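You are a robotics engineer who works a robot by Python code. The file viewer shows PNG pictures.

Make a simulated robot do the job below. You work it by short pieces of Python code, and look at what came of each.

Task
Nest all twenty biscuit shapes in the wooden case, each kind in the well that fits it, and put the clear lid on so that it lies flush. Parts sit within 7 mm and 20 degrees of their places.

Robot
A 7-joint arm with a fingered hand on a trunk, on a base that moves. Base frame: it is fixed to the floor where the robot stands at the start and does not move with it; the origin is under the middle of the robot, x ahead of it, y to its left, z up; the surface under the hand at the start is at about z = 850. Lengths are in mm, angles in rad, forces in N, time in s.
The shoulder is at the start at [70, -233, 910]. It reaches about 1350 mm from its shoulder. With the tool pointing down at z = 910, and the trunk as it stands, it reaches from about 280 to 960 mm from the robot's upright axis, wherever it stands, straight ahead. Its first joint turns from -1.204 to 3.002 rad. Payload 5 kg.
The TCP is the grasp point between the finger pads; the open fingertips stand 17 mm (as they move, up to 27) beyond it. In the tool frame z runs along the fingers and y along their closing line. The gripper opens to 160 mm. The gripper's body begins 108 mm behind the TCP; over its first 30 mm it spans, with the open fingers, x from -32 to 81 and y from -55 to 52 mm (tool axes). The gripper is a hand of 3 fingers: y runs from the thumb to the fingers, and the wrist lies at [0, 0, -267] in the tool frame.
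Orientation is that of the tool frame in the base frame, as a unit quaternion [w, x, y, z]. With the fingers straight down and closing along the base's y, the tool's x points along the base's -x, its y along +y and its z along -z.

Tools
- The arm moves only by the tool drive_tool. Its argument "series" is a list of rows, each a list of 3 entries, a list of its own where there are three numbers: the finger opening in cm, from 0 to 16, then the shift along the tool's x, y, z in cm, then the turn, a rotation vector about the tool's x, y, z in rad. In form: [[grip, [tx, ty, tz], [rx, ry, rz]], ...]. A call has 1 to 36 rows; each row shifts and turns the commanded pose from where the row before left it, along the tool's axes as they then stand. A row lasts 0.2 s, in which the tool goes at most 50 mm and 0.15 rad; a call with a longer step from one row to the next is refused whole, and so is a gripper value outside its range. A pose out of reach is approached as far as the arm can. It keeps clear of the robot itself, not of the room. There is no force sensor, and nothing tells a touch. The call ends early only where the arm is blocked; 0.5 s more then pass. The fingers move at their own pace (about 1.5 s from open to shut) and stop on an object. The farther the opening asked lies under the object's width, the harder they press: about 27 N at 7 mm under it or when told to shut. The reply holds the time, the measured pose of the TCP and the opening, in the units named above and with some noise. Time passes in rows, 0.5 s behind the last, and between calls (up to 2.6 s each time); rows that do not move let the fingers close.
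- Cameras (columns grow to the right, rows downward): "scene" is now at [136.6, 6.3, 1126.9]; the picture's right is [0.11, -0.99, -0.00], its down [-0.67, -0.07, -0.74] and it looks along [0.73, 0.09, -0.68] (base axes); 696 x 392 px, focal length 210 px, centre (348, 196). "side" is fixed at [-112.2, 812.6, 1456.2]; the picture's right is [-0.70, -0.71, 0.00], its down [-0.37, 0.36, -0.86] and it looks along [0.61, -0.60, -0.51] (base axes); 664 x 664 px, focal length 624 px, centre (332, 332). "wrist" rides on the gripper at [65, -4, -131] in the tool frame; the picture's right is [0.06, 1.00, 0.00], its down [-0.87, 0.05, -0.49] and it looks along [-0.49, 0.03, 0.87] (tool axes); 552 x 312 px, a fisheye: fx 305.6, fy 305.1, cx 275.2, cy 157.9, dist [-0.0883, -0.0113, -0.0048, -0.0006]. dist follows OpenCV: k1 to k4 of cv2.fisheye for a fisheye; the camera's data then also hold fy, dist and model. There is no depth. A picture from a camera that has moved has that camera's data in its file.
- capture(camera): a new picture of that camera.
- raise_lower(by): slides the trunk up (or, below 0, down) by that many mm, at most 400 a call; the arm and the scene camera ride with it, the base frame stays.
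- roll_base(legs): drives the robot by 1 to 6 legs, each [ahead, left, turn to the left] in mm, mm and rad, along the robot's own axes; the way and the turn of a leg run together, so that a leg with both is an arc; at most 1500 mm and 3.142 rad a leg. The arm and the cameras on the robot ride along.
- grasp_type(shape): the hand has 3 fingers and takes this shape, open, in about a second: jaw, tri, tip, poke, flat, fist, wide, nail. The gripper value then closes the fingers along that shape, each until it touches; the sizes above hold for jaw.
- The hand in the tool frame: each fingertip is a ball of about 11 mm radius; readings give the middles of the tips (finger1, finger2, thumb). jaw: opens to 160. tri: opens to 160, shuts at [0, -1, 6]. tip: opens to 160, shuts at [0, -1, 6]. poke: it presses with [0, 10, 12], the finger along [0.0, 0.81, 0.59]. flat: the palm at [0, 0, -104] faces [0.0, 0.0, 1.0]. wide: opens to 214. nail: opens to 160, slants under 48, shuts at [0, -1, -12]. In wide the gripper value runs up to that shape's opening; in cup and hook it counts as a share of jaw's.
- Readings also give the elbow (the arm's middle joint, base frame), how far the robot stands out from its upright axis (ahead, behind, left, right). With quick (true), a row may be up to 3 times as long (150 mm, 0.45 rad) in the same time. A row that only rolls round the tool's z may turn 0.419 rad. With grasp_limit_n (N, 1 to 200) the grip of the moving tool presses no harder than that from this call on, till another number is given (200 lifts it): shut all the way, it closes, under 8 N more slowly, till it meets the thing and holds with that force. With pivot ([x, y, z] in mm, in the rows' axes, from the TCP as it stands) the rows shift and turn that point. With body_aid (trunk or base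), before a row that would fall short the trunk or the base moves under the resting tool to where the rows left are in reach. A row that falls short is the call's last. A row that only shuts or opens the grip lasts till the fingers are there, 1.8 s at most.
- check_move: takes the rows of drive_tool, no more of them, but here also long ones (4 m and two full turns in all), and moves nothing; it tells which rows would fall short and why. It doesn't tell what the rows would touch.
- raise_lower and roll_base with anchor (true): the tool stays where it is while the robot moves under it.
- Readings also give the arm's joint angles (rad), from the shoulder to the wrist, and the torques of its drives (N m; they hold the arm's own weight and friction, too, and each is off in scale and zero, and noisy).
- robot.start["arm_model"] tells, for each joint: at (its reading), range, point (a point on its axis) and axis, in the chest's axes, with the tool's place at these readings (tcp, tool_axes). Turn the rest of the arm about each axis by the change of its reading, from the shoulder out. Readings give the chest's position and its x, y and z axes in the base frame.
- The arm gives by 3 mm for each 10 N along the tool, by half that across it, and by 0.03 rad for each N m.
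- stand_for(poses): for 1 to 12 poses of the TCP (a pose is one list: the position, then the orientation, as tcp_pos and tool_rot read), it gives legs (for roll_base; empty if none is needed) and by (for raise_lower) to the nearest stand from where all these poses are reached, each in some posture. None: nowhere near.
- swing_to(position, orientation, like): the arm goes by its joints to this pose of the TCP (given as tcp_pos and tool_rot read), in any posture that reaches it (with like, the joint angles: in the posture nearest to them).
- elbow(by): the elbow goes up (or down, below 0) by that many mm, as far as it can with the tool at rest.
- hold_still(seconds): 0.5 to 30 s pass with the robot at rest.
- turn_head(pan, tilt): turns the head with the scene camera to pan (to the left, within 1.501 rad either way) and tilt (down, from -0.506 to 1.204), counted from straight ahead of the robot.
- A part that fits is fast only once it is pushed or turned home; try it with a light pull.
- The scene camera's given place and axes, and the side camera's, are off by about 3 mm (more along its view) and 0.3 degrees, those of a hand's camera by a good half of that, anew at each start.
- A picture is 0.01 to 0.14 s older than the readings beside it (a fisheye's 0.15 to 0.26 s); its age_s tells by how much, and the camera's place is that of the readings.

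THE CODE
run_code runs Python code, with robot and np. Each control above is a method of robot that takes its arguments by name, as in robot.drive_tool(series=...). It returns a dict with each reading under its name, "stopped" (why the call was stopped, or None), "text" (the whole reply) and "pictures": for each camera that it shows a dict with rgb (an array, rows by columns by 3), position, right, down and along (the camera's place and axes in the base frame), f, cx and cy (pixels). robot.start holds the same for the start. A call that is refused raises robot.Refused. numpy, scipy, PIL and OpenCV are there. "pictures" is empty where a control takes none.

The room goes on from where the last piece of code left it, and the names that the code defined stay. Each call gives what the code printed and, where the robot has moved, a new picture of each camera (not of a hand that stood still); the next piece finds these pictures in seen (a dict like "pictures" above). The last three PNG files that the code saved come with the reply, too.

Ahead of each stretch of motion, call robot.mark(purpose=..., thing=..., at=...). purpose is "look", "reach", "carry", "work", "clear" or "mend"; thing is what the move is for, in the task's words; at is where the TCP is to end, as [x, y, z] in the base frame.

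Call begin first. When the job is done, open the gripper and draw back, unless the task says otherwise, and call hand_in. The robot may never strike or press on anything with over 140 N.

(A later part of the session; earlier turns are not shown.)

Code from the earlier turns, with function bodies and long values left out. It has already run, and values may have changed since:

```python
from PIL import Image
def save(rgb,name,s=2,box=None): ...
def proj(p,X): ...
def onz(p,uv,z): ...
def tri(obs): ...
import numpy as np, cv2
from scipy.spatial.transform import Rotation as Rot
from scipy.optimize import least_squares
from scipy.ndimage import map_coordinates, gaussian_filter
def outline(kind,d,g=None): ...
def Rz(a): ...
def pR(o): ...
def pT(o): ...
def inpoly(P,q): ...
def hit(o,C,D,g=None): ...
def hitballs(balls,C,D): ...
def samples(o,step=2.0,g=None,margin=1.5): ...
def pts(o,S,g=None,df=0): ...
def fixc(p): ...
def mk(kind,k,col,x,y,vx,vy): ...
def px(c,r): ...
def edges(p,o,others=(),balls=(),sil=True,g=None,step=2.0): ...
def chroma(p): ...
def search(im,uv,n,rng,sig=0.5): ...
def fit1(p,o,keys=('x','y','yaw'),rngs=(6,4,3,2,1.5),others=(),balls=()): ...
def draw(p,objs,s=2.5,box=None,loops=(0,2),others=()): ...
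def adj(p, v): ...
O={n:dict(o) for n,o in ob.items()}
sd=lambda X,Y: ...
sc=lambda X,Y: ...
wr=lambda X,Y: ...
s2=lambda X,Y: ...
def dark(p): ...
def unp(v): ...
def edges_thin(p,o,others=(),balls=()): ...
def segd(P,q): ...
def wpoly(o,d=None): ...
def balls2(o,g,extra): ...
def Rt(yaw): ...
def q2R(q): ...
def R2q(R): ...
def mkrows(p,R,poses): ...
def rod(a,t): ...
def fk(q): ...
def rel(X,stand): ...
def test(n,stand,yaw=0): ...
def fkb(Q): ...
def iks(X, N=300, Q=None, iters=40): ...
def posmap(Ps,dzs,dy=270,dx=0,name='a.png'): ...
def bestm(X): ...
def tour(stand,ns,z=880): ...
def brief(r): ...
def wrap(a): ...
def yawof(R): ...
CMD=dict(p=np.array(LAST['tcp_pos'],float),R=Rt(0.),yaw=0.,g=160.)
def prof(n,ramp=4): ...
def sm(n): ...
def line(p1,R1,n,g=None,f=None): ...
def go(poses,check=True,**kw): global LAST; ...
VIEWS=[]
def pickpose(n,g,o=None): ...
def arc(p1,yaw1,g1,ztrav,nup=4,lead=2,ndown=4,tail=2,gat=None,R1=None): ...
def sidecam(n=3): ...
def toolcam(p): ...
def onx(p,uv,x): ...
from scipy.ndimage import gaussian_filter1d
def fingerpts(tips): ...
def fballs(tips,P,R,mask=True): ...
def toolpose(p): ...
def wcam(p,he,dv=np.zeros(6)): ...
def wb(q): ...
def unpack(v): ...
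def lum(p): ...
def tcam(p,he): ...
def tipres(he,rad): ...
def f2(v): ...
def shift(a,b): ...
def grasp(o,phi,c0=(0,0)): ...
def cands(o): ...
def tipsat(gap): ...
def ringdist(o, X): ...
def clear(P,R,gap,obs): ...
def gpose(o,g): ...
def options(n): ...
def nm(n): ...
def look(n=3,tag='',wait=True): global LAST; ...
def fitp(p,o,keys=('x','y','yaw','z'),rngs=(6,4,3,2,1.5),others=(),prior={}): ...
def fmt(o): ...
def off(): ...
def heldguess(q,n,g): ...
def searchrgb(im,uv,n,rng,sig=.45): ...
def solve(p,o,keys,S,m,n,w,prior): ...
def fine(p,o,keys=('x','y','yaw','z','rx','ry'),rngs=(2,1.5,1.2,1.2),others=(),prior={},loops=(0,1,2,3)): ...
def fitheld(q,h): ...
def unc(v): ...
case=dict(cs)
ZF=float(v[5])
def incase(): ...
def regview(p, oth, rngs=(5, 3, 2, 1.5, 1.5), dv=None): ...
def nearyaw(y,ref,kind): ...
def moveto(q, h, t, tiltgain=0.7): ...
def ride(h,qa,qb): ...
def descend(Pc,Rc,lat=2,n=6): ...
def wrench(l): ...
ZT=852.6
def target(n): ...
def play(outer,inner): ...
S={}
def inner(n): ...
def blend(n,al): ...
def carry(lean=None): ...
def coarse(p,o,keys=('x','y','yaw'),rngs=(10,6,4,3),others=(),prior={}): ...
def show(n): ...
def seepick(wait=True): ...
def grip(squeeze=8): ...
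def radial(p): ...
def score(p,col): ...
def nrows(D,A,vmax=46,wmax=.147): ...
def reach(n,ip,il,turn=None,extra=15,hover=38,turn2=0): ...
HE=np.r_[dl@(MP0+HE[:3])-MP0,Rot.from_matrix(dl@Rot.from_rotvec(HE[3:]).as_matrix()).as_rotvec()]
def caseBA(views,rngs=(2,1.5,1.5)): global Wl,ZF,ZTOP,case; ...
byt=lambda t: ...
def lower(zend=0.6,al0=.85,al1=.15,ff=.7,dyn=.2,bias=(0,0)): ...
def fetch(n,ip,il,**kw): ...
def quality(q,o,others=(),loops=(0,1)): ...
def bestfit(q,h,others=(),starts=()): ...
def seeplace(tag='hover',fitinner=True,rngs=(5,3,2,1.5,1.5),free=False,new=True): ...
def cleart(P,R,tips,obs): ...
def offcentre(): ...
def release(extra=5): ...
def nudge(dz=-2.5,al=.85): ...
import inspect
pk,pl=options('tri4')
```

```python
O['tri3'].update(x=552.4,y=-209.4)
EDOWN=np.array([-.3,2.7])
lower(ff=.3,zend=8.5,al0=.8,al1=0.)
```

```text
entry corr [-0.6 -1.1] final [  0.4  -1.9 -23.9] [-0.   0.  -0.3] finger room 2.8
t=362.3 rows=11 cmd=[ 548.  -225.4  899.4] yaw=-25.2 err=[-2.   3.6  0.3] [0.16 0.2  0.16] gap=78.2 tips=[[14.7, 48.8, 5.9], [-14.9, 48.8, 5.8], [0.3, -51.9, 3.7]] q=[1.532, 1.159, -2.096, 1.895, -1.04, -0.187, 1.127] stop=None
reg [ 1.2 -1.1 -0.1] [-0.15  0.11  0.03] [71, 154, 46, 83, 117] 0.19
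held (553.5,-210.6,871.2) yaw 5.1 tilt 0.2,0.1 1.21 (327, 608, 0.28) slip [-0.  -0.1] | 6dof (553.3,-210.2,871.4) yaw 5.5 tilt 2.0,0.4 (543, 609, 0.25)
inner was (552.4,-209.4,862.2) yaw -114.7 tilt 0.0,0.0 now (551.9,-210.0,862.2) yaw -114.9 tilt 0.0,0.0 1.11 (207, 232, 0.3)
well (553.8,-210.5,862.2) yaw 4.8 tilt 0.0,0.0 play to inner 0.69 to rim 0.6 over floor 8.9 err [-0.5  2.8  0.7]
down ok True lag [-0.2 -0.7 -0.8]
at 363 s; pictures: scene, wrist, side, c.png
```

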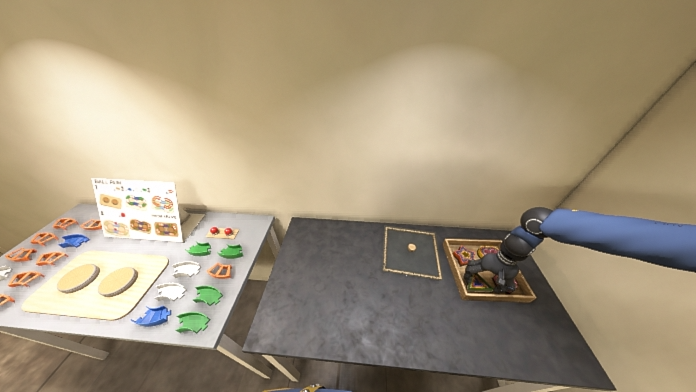

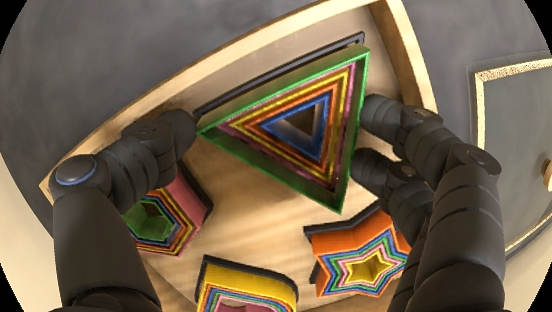

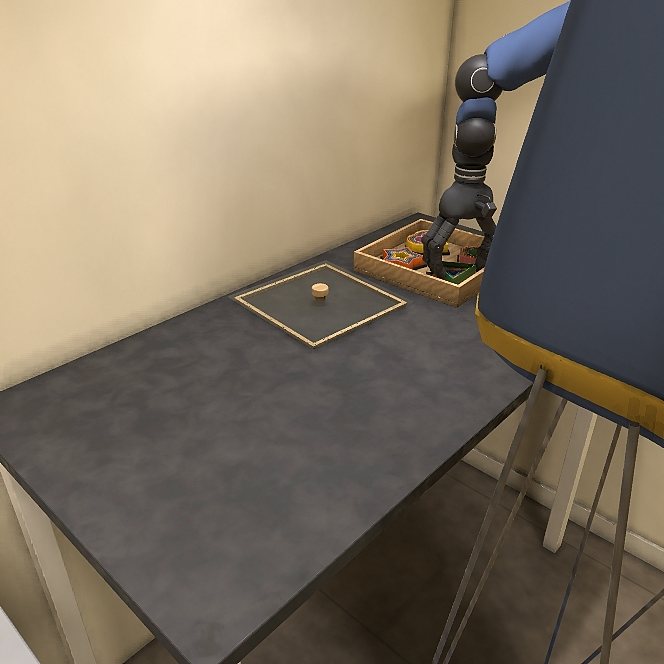

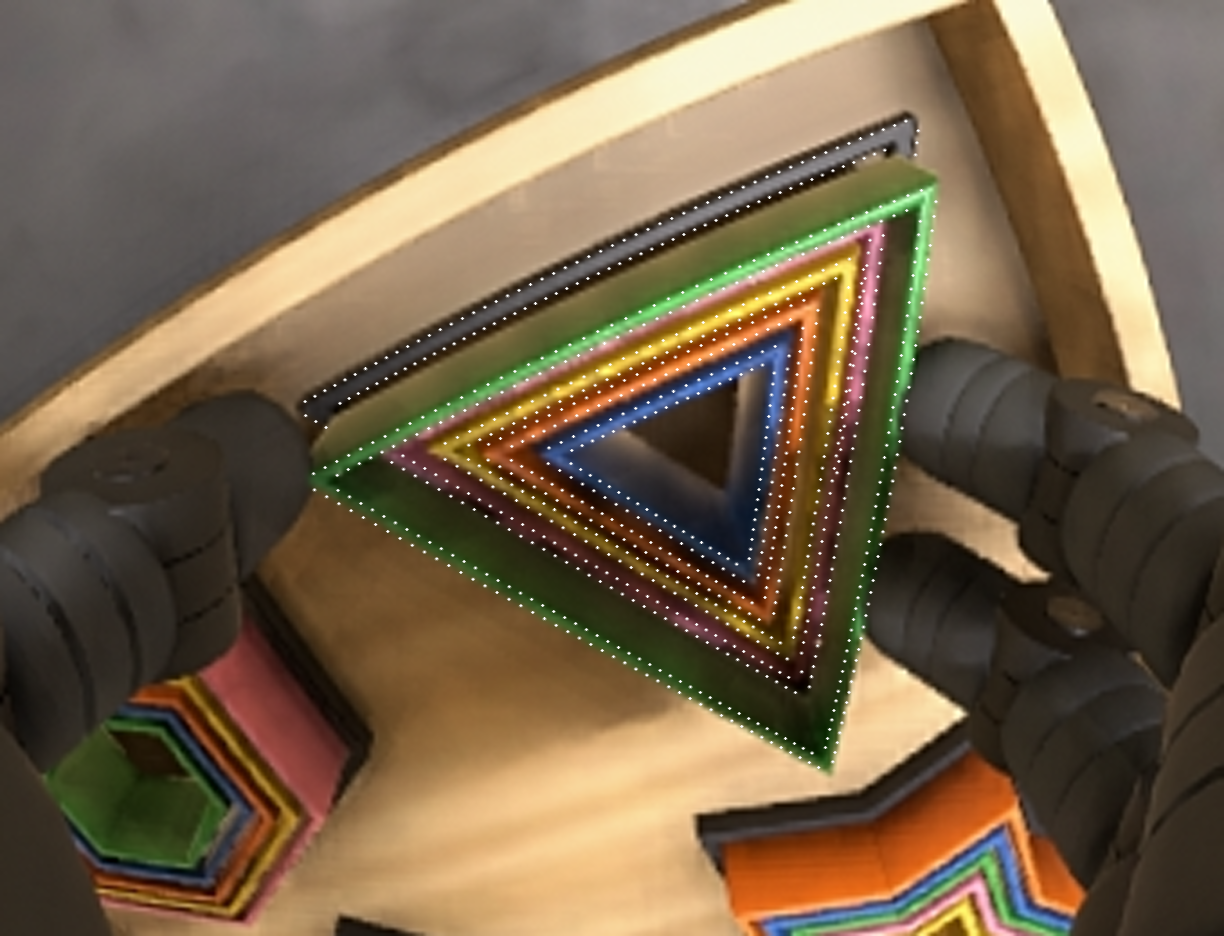

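```python
q,h=S['q'],S['h'];tf=blend('tri4',0.);tf['z']=ZF+.7
Pf,Rf,P2,R2=moveto(q,h,tf,0.)
print((Pf-CMD['p']).round(1),np.degrees(Rot.from_matrix(Rf@CMD['R'].T).as_rotvec()).round(2))
p=CMD['p'].copy();ps=[(CMD['g'],np.r_[Pf[:2],p[2]+(Pf[2]-p[2])*s],Rf) for s in (.15,.45,.8,1.)]
e0=off();go(ps,check=False);print('lag',(off()-e0).round(1))
seeplace('down',rngs=(3,2,1.5))
```

```text
[ 0.3  0.2 -8.2] [-0.    0.   -0.27]
t=363.9 rows=4 cmd=[ 548.3 -225.2  891.2] yaw=-25.5 err=[-1.1  3.4  0. ] [ 0.3   0.28 -0.04] gap=78.2 tips=[[14.7, 48.8, 5.9], [-14.9, 48.8, 5.8], [0.3, -51.9, 3.7]] q=[1.529, 1.148, -2.114, 1.883, -1.018, -0.185, 1.133] stop=None
lag [ 1.  -0.2 -0.4]
reg [ 0.7 -0.9 -0.4] [-0.16  0.14  0.05] [67, 152, 46, 100, 116] 0.17
held (554.4,-210.8,862.1) yaw 4.6 tilt 0.3,0.1 1.16 (323, 609, 0.3) slip [ 0. -0.] | 6dof (554.3,-210.1,862.6) yaw 5.1 tilt 2.9,0.3 (521, 609, 0.24)
inner was (551.9,-210.0,862.2) yaw -114.9 tilt 0.0,0.0 now (552.6,-210.4,862.2) yaw -115.4 tilt 0.0,0.0 1.14 (240, 324, 0.18)
well (553.8,-210.5,862.2) yaw 4.8 tilt 0.0,0.0 play to inner 0.38 to rim 0.45 over floor -0.1 err [-0.   2.5 -0.1]
at 364 s; pictures: scene, wrist, side, c.png
```

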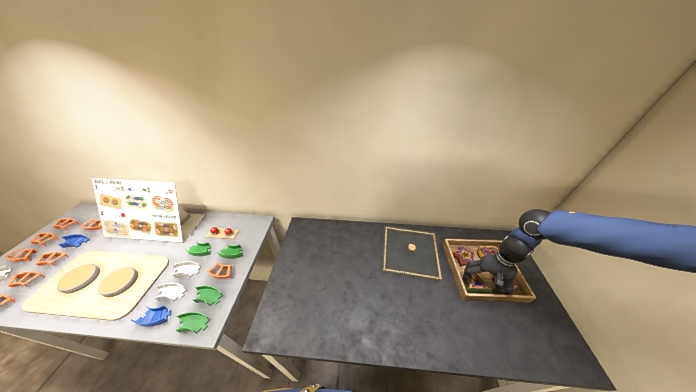

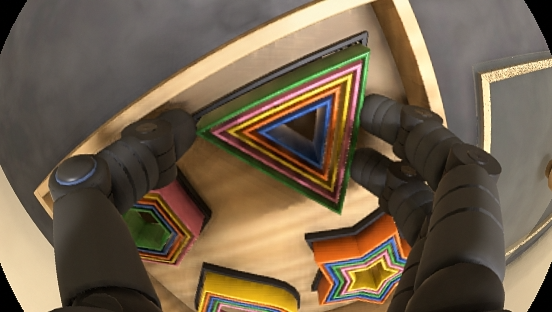

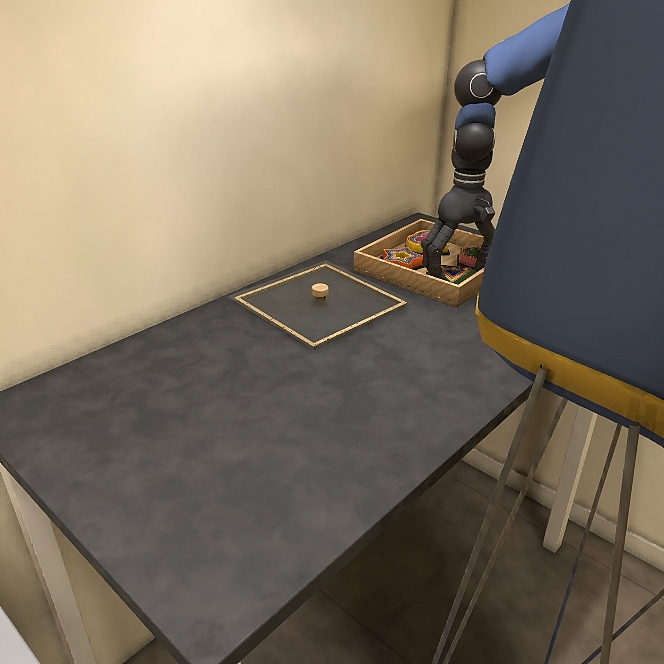

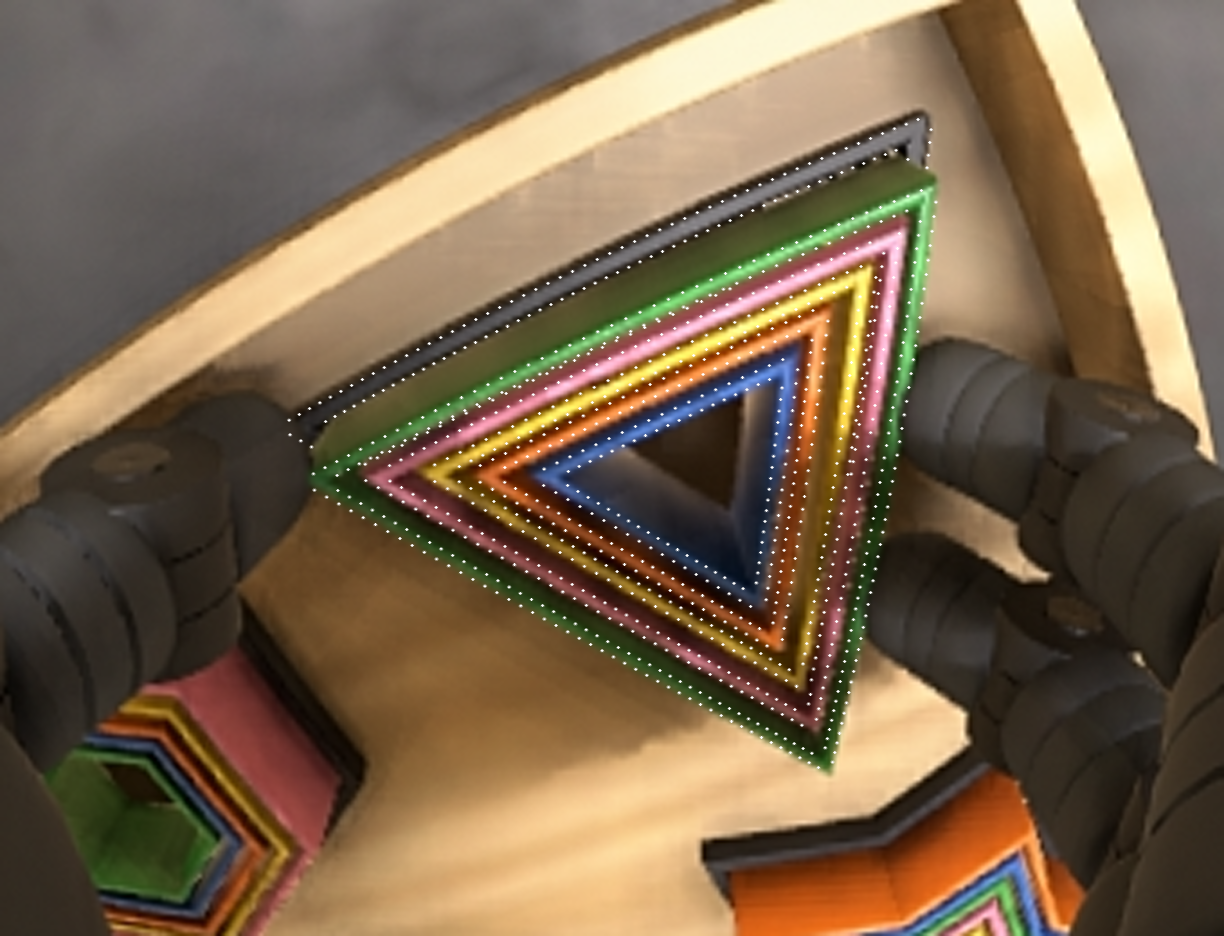

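```python
release(5)
```

```text
t=365.4 rows=1 cmd=[ 548.3 -225.2  891.2] yaw=-25.5 err=[-1.1  3.3  0.4] [ 0.39  0.15 -0.15] gap=86.6 tips=[[14.6, 53.3, 6.5], [-14.8, 53.7, 6.2], [0.2, -55.1, 5.5]] q=[1.531, 1.148, -2.114, 1.883, -1.018, -0.185, 1.133] stop=None
reg [ 0.7 -1.  -0.5] [-0.21  0.15  0.11] [70, 153, 49, 92, 116] 0.18
released (553.1,-210.6,862.2) yaw 4.6 tilt 0.0,0.0 1.05 (371, 521, 0.49) | 6dof (553.2,-211.4,862.5) yaw 4.0 tilt -3.1,-0.7 (424, 519, 0.31)
at 365 s; pictures: scene, wrist, side, b.png
```

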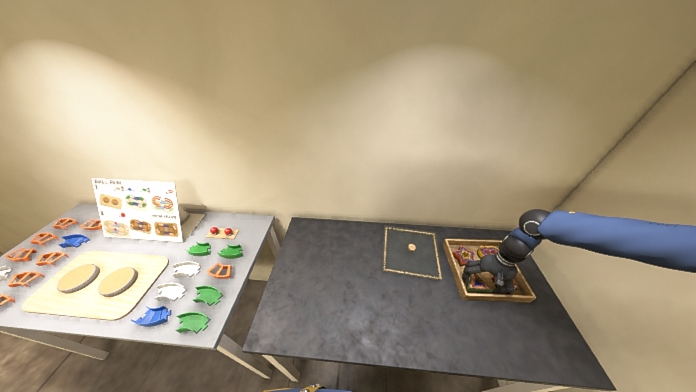

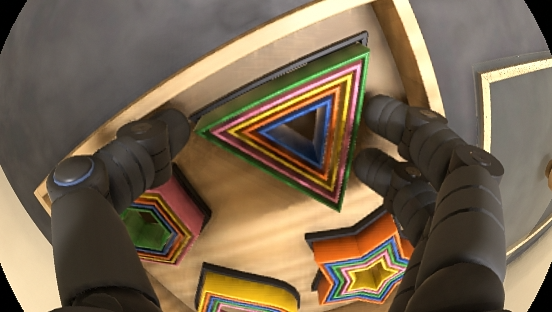

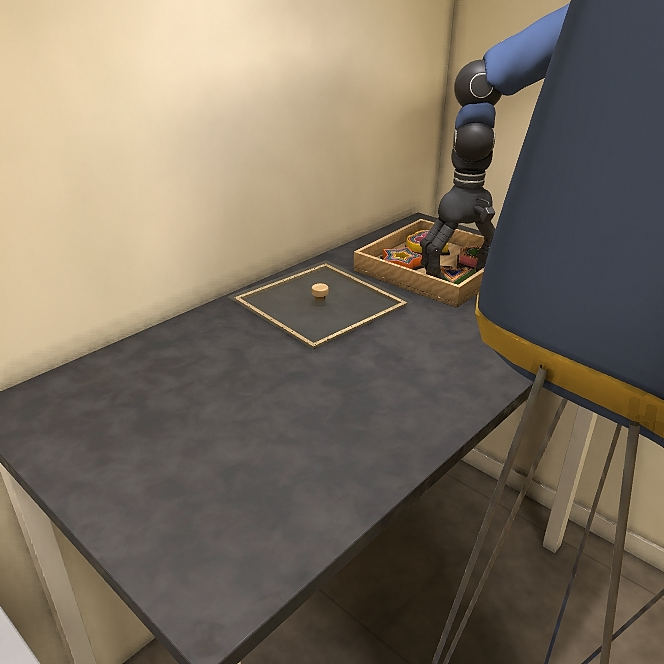

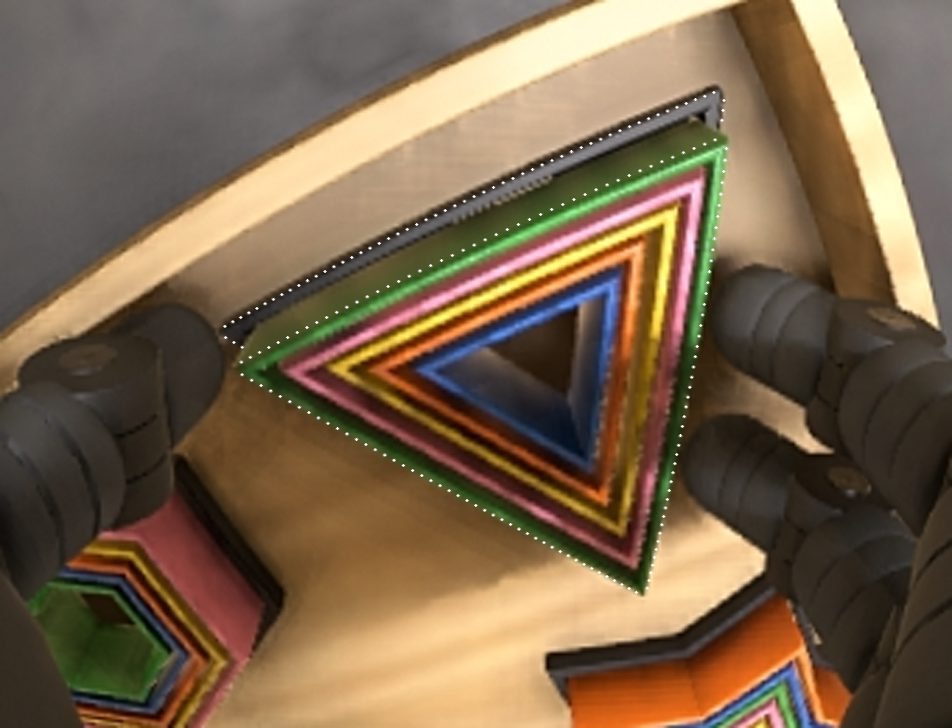

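```python
for i,v in enumerate(VIEWS):
    q=wcam(v,HE);uv=proj(q,np.array([[694.2,40,888.]]))[0]
    a=np.linspace(-1,1,11)*124;X=np.r_[[[x,-124,0] for x in a],[[x,124,0] for x in a],[[-124,x,0] for x in a],[[124,x,0] for x in a]]@Rz(np.radians(-3.2)).T+[694,40,858]
    U=proj(q,X);n=((U[:,0]>0)&(U[:,0]<552)&(U[:,1]>0)&(U[:,1]<312)).sum()
    if n>=14: print(i,v['tag'],q['P'].round(),round(np.degrees(yawof(q['R']))),uv.round(),n)
```

```text
0 stand [ 630.  125. 1103.] 0 [204. 106.] 44
1 above hex0 [440. 239. 927.] -14 [163. 325.] 24
2 again [440. 239. 927.] -14 [163. 325.] 24
3 again [440. 239. 927.] -14 [163. 325.] 24
4 again [440. 239. 927.] -14 [163. 325.] 24
5 at hex0 [482. 187. 878.] -6 [148. 334.] 23
27 above hex4 [568. 411. 918.] -42 [134. 333.] 21
28 gripped hex4 [566. 414. 877.] -41 [126. 353.] 16
34 hover heart0 [ 702. -312.  921.] 140 [ 69. 279.] 35
35 down heart0 [ 703. -312.  890.] 140 [ 61. 296.] 28
36 released heart0 [ 703. -312.  890.] 140 [ 61. 296.] 28
39 hover heart1 [ 703. -313.  921.] 140 [ 68. 281.] 34
40 down heart1 [ 703. -312.  889.] 139 [ 66. 300.] 27
41 released heart1 [ 704. -312.  889.] 139 [ 66. 300.] 27
44 hover heart2 [ 705. -312.  920.] 139 [ 72. 283.] 34
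45 down heart2 [ 703. -313.  890.] 139 [ 65. 298.] 28
46 released heart2 [ 703. -313.  890.] 139 [ 65. 298.] 28
47 above heart3 [548. 534. 918.] -4 [-11. 220.] 20
48 gripped heart3 [547. 535. 880.] -4 [-18. 231.] 15
49 hover heart3 [ 701. -312.  923.] 140 [ 68. 279.] 35
50 down heart3 [ 702. -313.  891.] 140 [ 61. 295.] 29
51 released heart3 [ 702. -313.  891.] 140 [ 61. 296.] 29
52 above heart4 [420.  48. 918.] 78 [  9. 161.] 30
53 gripped heart4 [422.  44. 881.] 79 [ -6. 181.] 28
54 hover heart4 [ 700. -315.  924.] 140 [ 67. 279.] 36
55 down heart4 [ 700. -314.  893.] 140 [ 59. 292.] 29
56 released heart4 [ 702. -313.  893.] 140 [ 60. 293.] 29
59 hover star0 [ 686. -198.  920.] 131 [111. 270.] 38
60 down star0 [ 686. -197.  890.] 131 [103. 290.] 32
61 released star0 [ 686. -197.  890.] 131 [103. 290.] 32
64 hover star1 [ 685. -198.  920.] 129 [118. 275.] 36
65 hover2 star1 [ 686. -197.  917.] 131 [110. 273.] 37
66 down star1 [ 686. -198.  889.] 131 [102. 292.] 32
67 released star1 [ 686. -198.  889.] 131 [102. 292.] 32
70 hover star2 [ 685. -199.  921.] 131 [110. 271.] 38
71 down star2 [ 685. -198.  890.] 131 [104. 290.] 32
72 released star2 [ 685. -198.  890.] 131 [104. 290.] 32
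75 hover star3 [ 684. -199.  922.] 130 [114. 271.] 38
76 down star3 [ 682. -201.  889.] 131 [100. 291.] 32
77 released star3 [ 682. -201.  889.] 131 [100. 291.] 32
78 above star4 [ 408. -396.  916.] 125 [-10. 225.] 21
79 gripped star4 [ 412. -400.  878.] 125 [-14. 239.] 19
80 hover star4 [ 683. -202.  921.] 129 [113. 273.] 37
81 down star4 [ 683. -202.  890.] 130 [100. 292.] 32
82 released star4 [ 683. -202.  890.] 130 [101. 292.] 32
85 hover tri0 [ 551. -217.  922.] -30 [551. 145.] 28
86 down tri0 [ 547. -214.  889.] -30 [564. 164.] 24
87 released tri0 [ 547. -215.  889.] -30 [564. 164.] 24
88 above tri1 [ 428. -170.  916.] -35 [534. 222.] 29
89 gripped tri1 [ 428. -171.  878.] -35 [545. 240.] 24
90 hover tri1 [ 547. -216.  923.] -26 [545. 166.] 29
91 down tri1 [ 548. -217.  892.] -26 [557. 180.] 26
92 released tri1 [ 548. -217.  891.] -25 [557. 180.] 26
95 hover tri2 [ 547. -217.  922.] -25 [546. 167.] 29
96 down tri2 [ 548. -218.  893.] -25 [557. 181.] 26
97 released tri2 [ 547. -217.  891.] -26 [558. 180.] 26
100 hover tri3 [ 548. -217.  922.] -26 [546. 164.] 29
101 hover2 tri3 [ 544. -218.  920.] -27 [548. 164.] 28
102 down tri3 [ 545. -220.  892.] -27 [560. 176.] 25
103 released tri3 [ 545. -220.  891.] -27 [560. 176.] 25
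104 above tri4 [562. 278. 918.] -46 [204. 328.] 25
105 gripped tri4 [562. 278. 880.] -46 [200. 353.] 19
106 hover tri4 [ 546. -219.  924.] -25 [545. 167.] 29
107 down tri4 [ 546. -221.  900.] -25 [555. 178.] 26
108 down tri4 [ 548. -222.  892.] -26 [559. 178.] 26
109 released tri4 [ 548. -222.  892.] -26 [559. 178.] 26
at 365 s; pictures: none, as the robot has not moved
```

```python
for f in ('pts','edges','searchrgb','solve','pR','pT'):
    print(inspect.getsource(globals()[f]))
save(VIEWS[0]['rgb'],'a.png',3.5)
save(VIEWS[80]['rgb'],'b.png',5,(0,130,300,312))
SD=sidecam(12);save(SD['rgb'],'c.png',7,(220,215,500,360))
```

```text
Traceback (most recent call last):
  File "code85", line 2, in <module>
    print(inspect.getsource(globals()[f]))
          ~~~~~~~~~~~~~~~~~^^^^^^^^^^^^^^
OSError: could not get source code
at 365 s; pictures: none, as the robot has not moved
```

```python
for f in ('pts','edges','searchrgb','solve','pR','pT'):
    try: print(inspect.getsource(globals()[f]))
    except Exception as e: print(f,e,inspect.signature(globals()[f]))
save(VIEWS[0]['rgb'],'a.png',3.5)
save(VIEWS[80]['rgb'],'b.png',5,(0,130,300,312))
SD=sidecam(12);save(SD['rgb'],'c.png',7,(220,215,500,360))
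```

```text
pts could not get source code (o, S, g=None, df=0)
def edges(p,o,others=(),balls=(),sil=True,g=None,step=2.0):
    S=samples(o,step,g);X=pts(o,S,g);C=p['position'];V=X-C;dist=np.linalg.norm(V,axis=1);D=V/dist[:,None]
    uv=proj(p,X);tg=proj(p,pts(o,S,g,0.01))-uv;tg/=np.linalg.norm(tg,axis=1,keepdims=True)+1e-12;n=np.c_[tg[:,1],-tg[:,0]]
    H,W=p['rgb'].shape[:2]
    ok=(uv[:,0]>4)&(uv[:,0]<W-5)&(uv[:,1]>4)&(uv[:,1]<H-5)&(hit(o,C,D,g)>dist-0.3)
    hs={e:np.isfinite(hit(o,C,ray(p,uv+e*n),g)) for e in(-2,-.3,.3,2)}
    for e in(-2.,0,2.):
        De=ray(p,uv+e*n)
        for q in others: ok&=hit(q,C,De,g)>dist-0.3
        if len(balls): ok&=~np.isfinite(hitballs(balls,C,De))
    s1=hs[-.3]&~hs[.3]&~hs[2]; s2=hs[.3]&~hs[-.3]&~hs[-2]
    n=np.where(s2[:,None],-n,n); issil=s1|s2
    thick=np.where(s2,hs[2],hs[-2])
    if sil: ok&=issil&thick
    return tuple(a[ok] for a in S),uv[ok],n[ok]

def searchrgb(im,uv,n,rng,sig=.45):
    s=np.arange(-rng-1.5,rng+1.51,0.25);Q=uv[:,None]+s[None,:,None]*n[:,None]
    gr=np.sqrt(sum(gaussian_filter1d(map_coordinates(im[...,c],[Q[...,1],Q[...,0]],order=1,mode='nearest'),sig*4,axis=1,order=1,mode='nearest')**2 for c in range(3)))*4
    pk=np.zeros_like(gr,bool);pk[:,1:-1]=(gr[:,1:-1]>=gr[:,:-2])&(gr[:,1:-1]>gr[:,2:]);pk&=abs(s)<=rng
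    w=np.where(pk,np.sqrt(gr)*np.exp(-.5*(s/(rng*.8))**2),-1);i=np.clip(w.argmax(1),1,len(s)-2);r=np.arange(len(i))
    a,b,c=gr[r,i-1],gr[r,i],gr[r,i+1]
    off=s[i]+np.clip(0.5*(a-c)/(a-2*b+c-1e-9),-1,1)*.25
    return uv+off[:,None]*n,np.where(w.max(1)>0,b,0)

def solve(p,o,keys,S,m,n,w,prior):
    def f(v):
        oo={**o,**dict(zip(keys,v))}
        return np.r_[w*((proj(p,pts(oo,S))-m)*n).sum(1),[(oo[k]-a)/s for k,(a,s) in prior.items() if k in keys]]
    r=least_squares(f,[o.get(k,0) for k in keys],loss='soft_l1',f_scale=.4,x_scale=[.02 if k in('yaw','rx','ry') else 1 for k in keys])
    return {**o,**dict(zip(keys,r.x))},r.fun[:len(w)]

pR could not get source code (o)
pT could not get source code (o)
at 365 s; pictures: a.png, b.png, c.png
```

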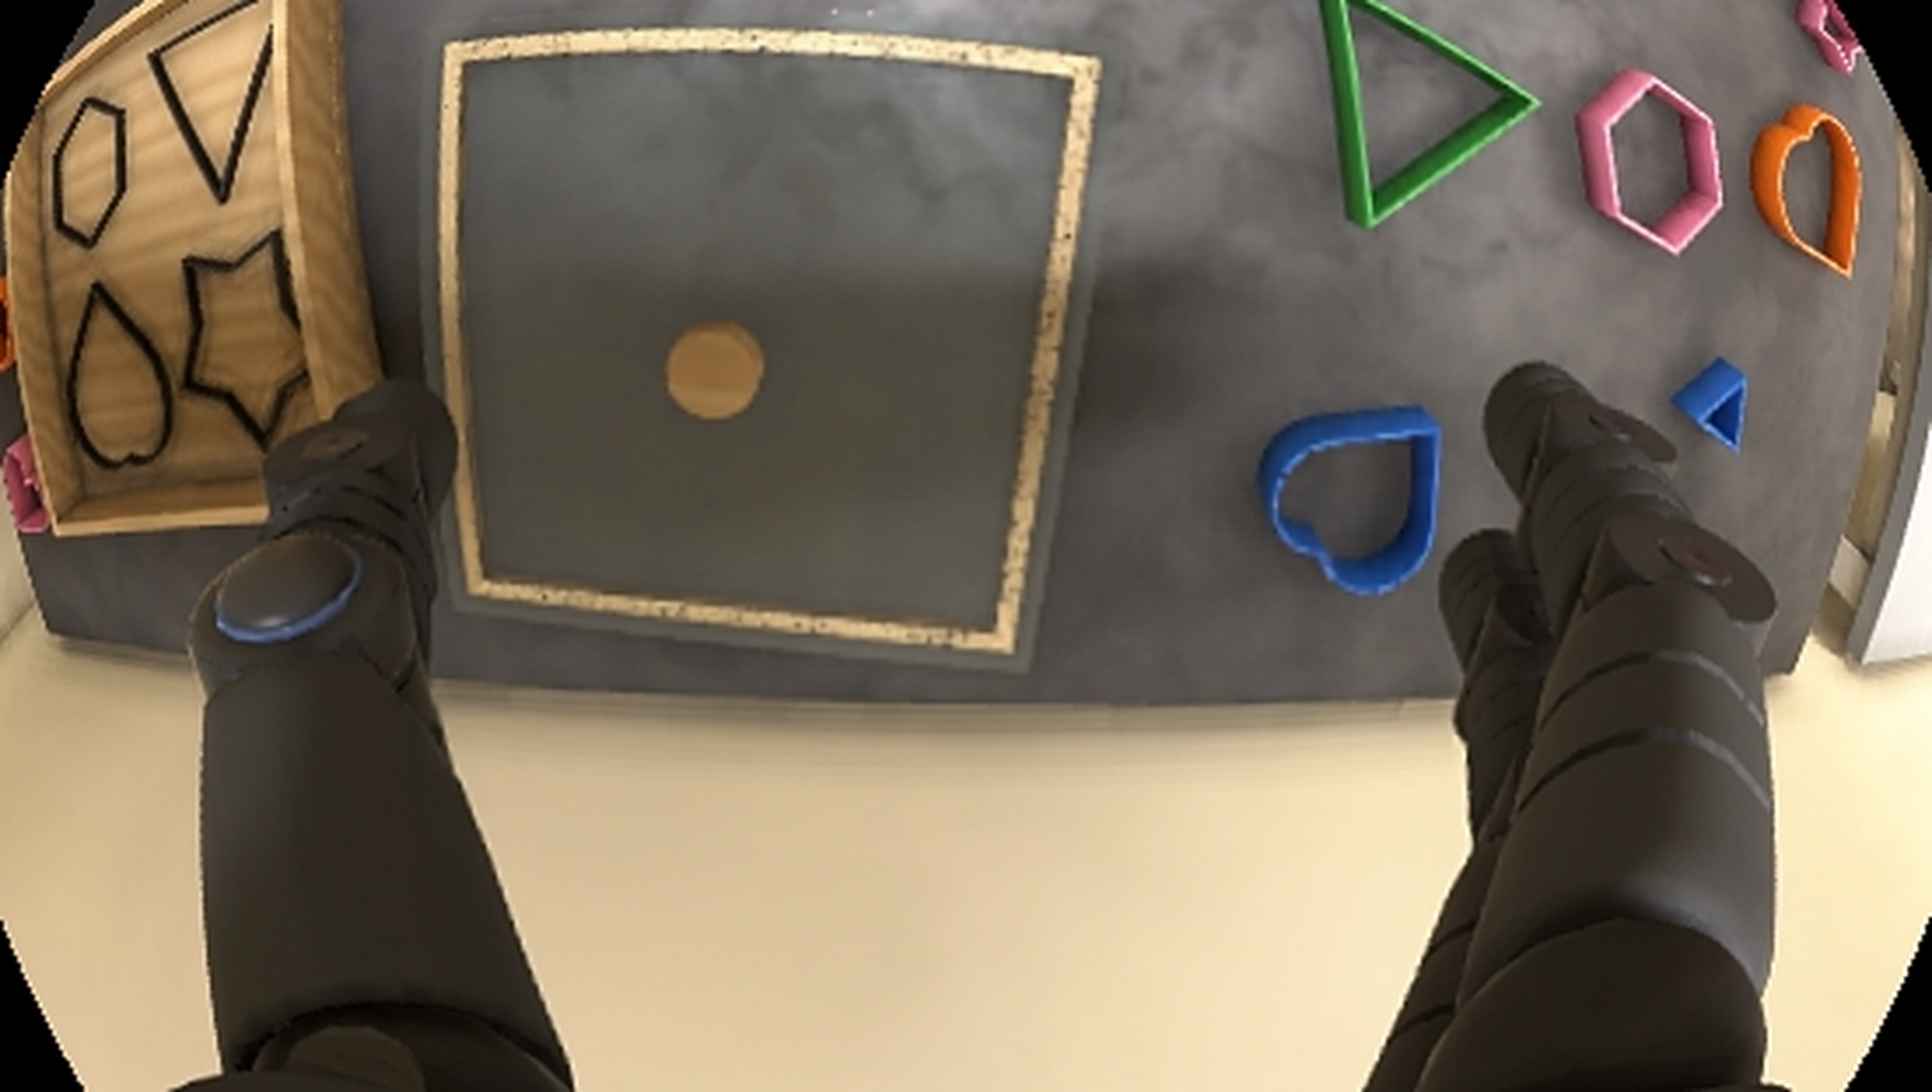

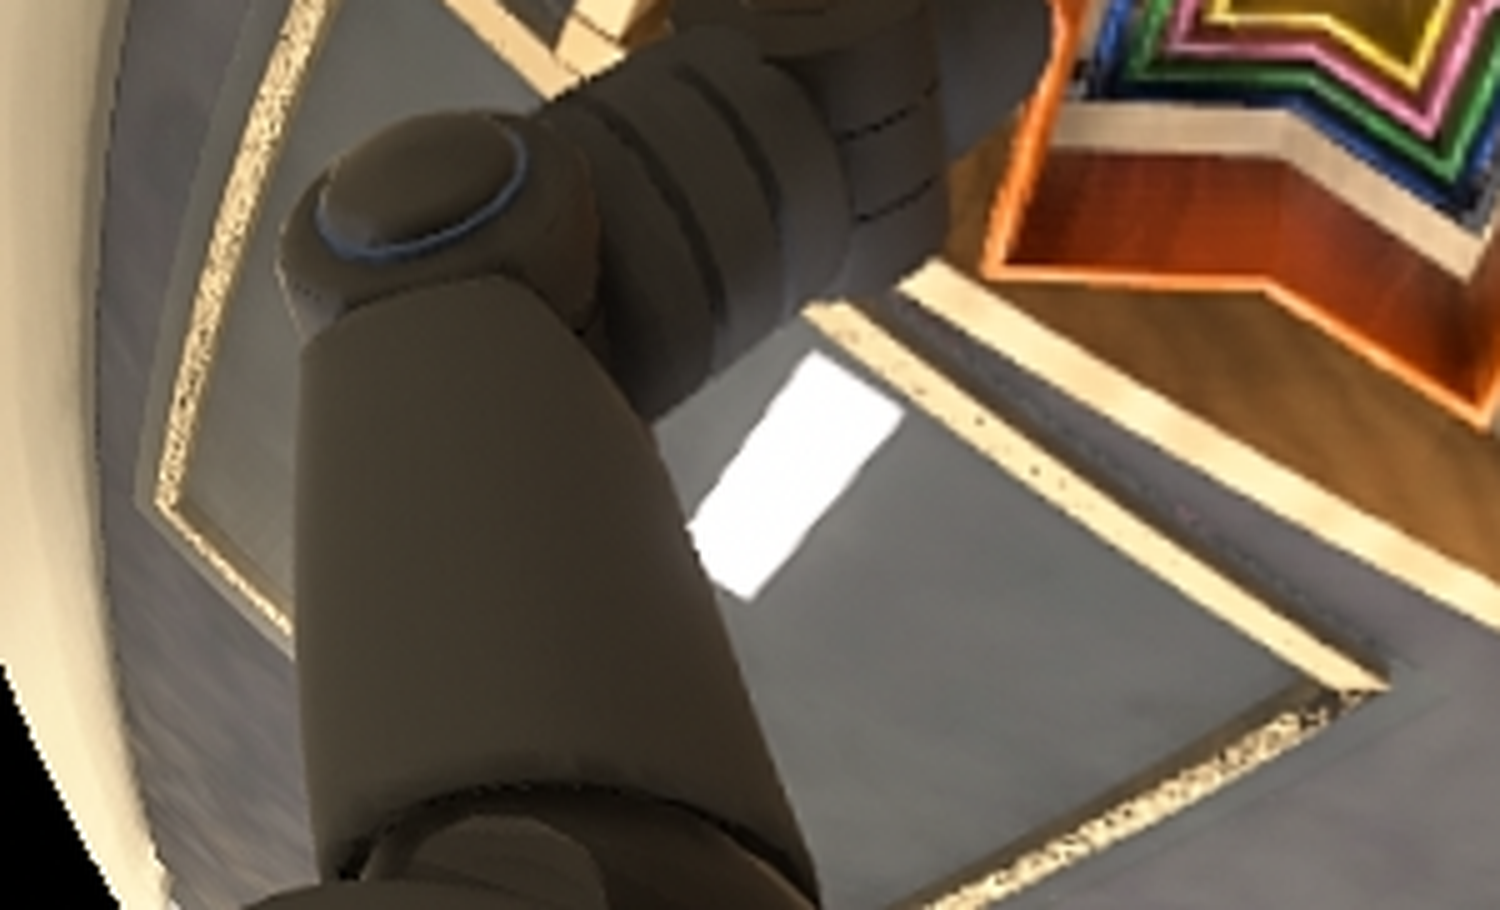

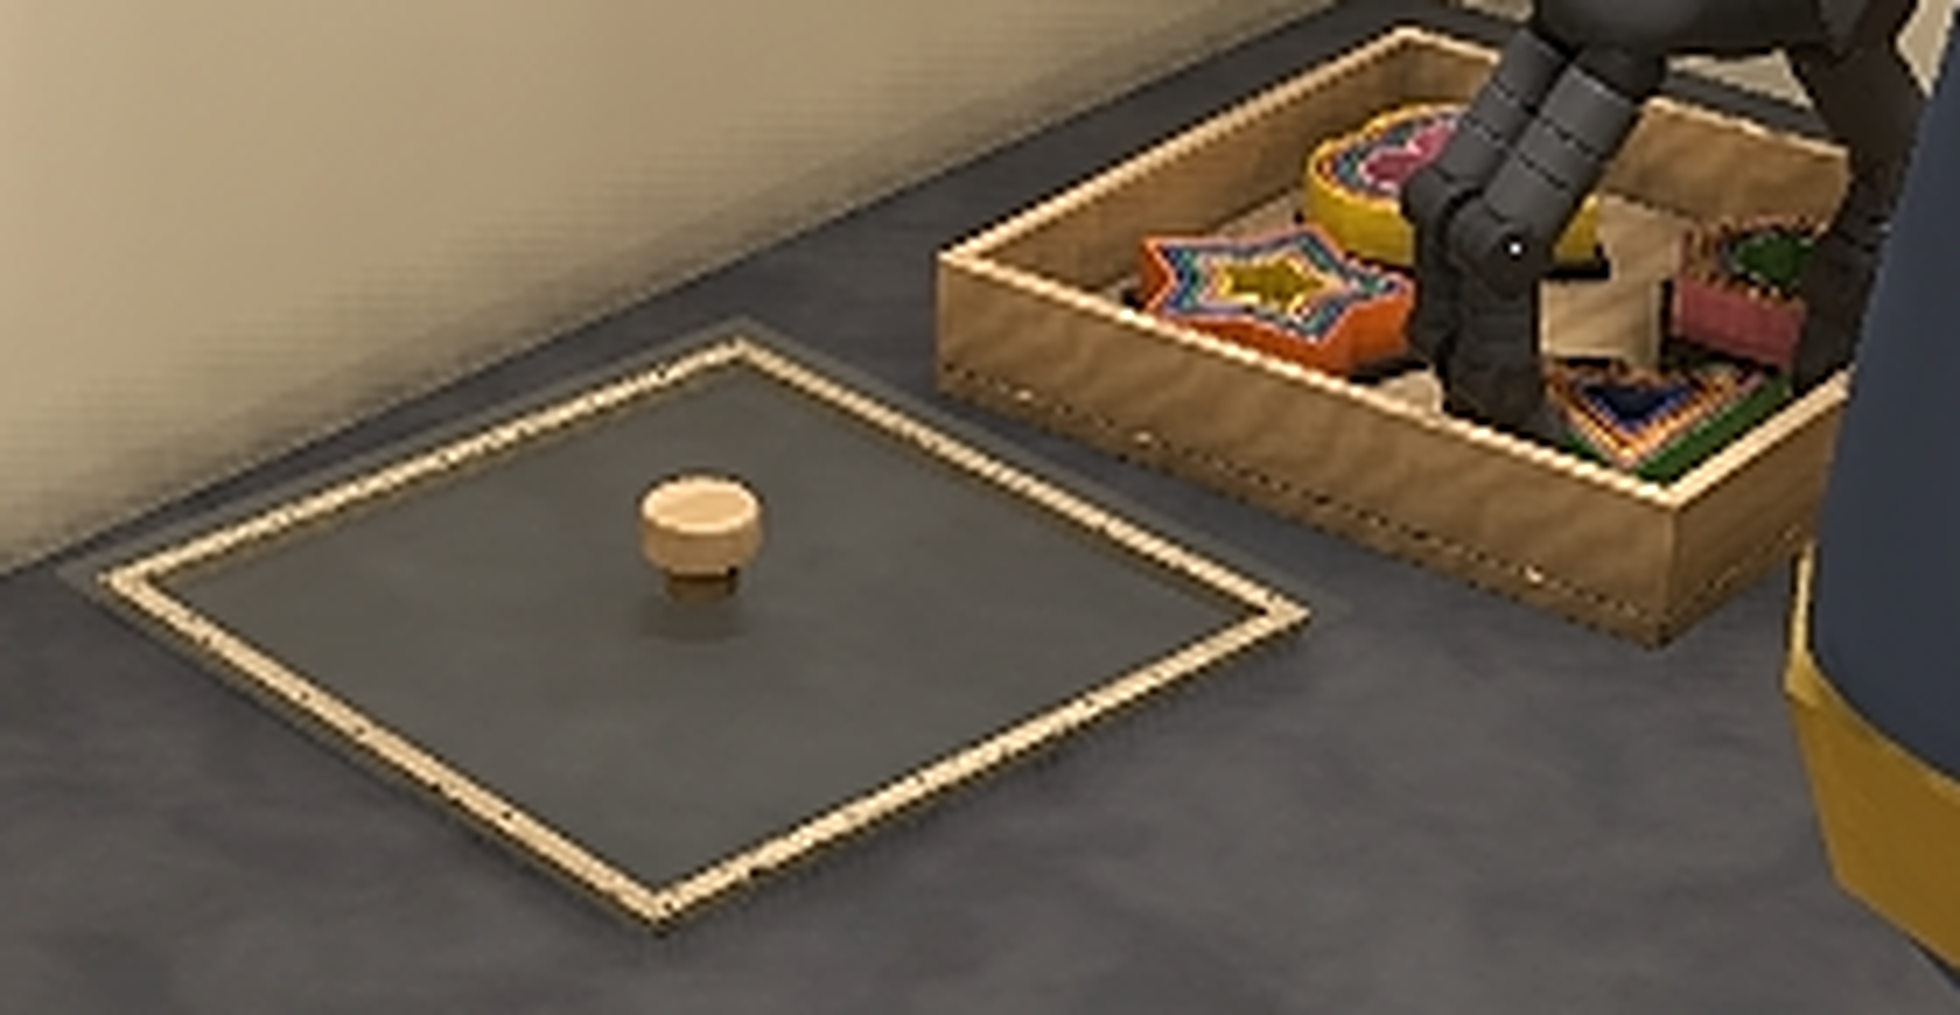

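```python
import io,contextlib
def quiet(f,*a,**k):
    with contextlib.redirect_stdout(io.StringIO()): return f(*a,**k)
lid={'kind':'sq','x':694.,'y':39.5,'yaw':np.radians(-3.2),'d':123.5,'t':8.,'z':ZT,'h':5.}
QS={}
for i in (0,1,5,27,47,52,53,104,105,34,44,49,59,70,75,80,85,90,95,100,106,109):
    v=VIEWS[i]
    if v['tag'].split()[0] in('hover','released','down'):
        oth=[o for o in v['objs'].values() if np.hypot(o['x']-633,o['y']+263)<150]
        QS[i]=quiet(regview,v,oth,(3,2,1.5))
    else: QS[i]=wcam(v,HE)
QS['s']=SD
def lum(p): return p['rgb'].mean(2)
def lidedges(q,o,rng,oth=(),B=None,step=2.,loops=(0,1)):
    B=(wb(q) if 'tips' in q else ()) if B is None else B
    S_,uv,nn=edges(q,o,oth,B,sil=False,step=step);k=np.isin(S_[2],loops);S_=tuple(a[k] for a in S_);uv=uv[k];nn=nn[k]
    if len(uv)<4: return None
    # normal from the bright top face to the outside
    Xo=pts(o,S_);Xm=pts({**o,'d':o['d']-o['t']/2,'t':1e-3},S_);sg=np.sign(((uv-proj(q,Xm))*nn).sum(1));nn=nn*sg[:,None]
    wpx=2*abs(((uv-proj(q,Xm))*nn).sum(1))
    s=np.arange(-rng-1.5,rng+1.51,.25);Q=uv[:,None]+s[None,:,None]*nn[:,None]
    im=q['rgb'][...,0]
    pr=map_coordinates(im,[Q[...,1],Q[...,0]],order=1,mode='nearest');gr=-gaussian_filter1d(pr,2,axis=1,order=1,mode='nearest')*4
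    w=np.where(abs(s)<=rng,gr*np.exp(-.5*(s/(rng*1.3))**2),-1);i=np.clip(w.argmax(1),1,len(s)-2);r=np.arange(len(i));a,b,c=gr[r,i-1],gr[r,i],gr[r,i+1]
    o_=s[i]+np.clip(.5*(a-c)/(a-2*b+c-1e-9),-1,1)*.25
    k=(b>18)&(wpx>2.2)
    return tuple(a[k] for a in S_),(uv+o_[:,None]*nn)[k],nn[k]
keys=('x','y','yaw','d','t','h')
for rng in (4,3,2,1.5):
    M={i:lidedges(q,lid,rng,[case]+[o for o in q.get('objs',{}).values()]) for i,q in QS.items()};M={i:m for i,m in M.items() if m is not None and len(m[1])>10}
    ids=list(M)
    def f(v):
        o={**lid,**dict(zip(keys,v[:6]))};r=[]
        for j,i in enumerate(ids):
            dv=v[6+6*j:12+6*j];X=pts(o,M[i][0]);c=QS[i]['position'];X=(X-c)@Rot.from_rotvec(dv[3:]).as_matrix().T+c+dv[:3]
            r+=[((proj(QS[i],X)-M[i][1])*M[i][2]).sum(1)*.5,dv/np.array([.6,.6,.6,.002,.002,.002])]
        return np.concatenate(r)
    r=least_squares(f,np.r_[[lid[k] for k in keys],np.zeros(6*len(ids))],loss='soft_l1',f_scale=.5,x_scale=np.r_[1,1,.01,1,1,1,np.tile([1,1,1,.003,.003,.003],len(ids))],max_nfev=25)
    lid.update(zip(keys,r.x[:6]));print({k:round(float(lid[k]),3) for k in keys},np.degrees(lid['yaw']).round(2),np.median(abs(r.fun)).round(3))
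for j,i in enumerate(ids): print(i,len(M[i][1]),r.x[6+6*j:9+6*j].round(1),np.degrees(r.x[9+6*j:12+6*j]).round(2))
Image.fromarray(draw(QS[0],[lid],5,(100,0,340,200),loops=(0,1,2,3))).save('a.png')
Image.fromarray(draw(QS[104],[lid],3.4,loops=(0,1,2,3))).save('b.png')
Image.fromarray(draw(SD,[lid,case],7,(220,215,500,360),loops=(0,1,2,3))).save('c.png')
```

```text
{'x': 695.777, 'y': 39.248, 'yaw': -0.052, 'd': 124.015, 't': 8.053, 'h': 5.892} -2.96 0.074
{'x': 695.822, 'y': 39.216, 'yaw': -0.051, 'd': 124.0, 't': 8.044, 'h': 5.938} -2.94 0.074
{'x': 695.815, 'y': 39.199, 'yaw': -0.051, 'd': 124.008, 't': 8.076, 'h': 5.967} -2.94 0.072
{'x': 695.8, 'y': 39.177, 'yaw': -0.051, 'd': 124.003, 't': 8.086, 'h': 5.984} -2.94 0.071
0 963 [-0.7 -0.   0.6] [-0.05  0.02 -0.04]
1 203 [-0.3 -0.1 -0.2] [ 0.    0.06 -0.04]
5 221 [-0.1  0.2  0.5] [-0.06 -0.02  0.01]
27 37 [-0.  -0.1  0.2] [-0.05 -0.02 -0.01]
52 339 [0.  0.2 0. ] [ 0.04 -0.01  0.01]
53 306 [-0.1  0.   0.4] [ 0.04 -0.06  0.02]
104 250 [-0.2  0.1 -0.1] [ 0.03  0.03 -0.02]
105 170 [-1.   0.1 -0.2] [ 0.03  0.05 -0.03]
34 332 [-0.2  0.1  0.1] [0.02 0.03 0.03]
44 293 [-0.2  0.1  0.1] [0.04 0.03 0.04]
49 324 [-0.2  0.1  0.1] [0.04 0.04 0.02]
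59 556 [ 0.  -0.3 -0. ] [-0.04  0.12 -0.04]
70 559 [-0.  -0.3  0.1] [ 0.    0.12 -0.04]
75 557 [-0.1 -0.  -0.1] [-0.03  0.11 -0.04]
80 550 [ 0.  -0.7  0.5] [ 0.04  0.07 -0.1 ]
85 318 [ 1.1  0.2 -0.3] [-0.03  0.09 -0.01]
90 307 [ 0.7  0.  -0.1] [-0.05  0.03 -0.  ]
95 300 [ 1.2  0.1 -0.3] [-0.11  0.12  0.02]
100 312 [ 0.8  0.  -0.3] [-0.13  0.09  0.  ]
106 307 [ 1.   0.1 -0.3] [-0.09  0.09 -0.  ]
109 174 [ 0.4 -0.1  0. ] [-0.01 -0.02 -0.02]
s 601 [-0. -0. -0.] [-0.    0.02 -0.08]
at 365 s; pictures: a.png, b.png, c.png
```

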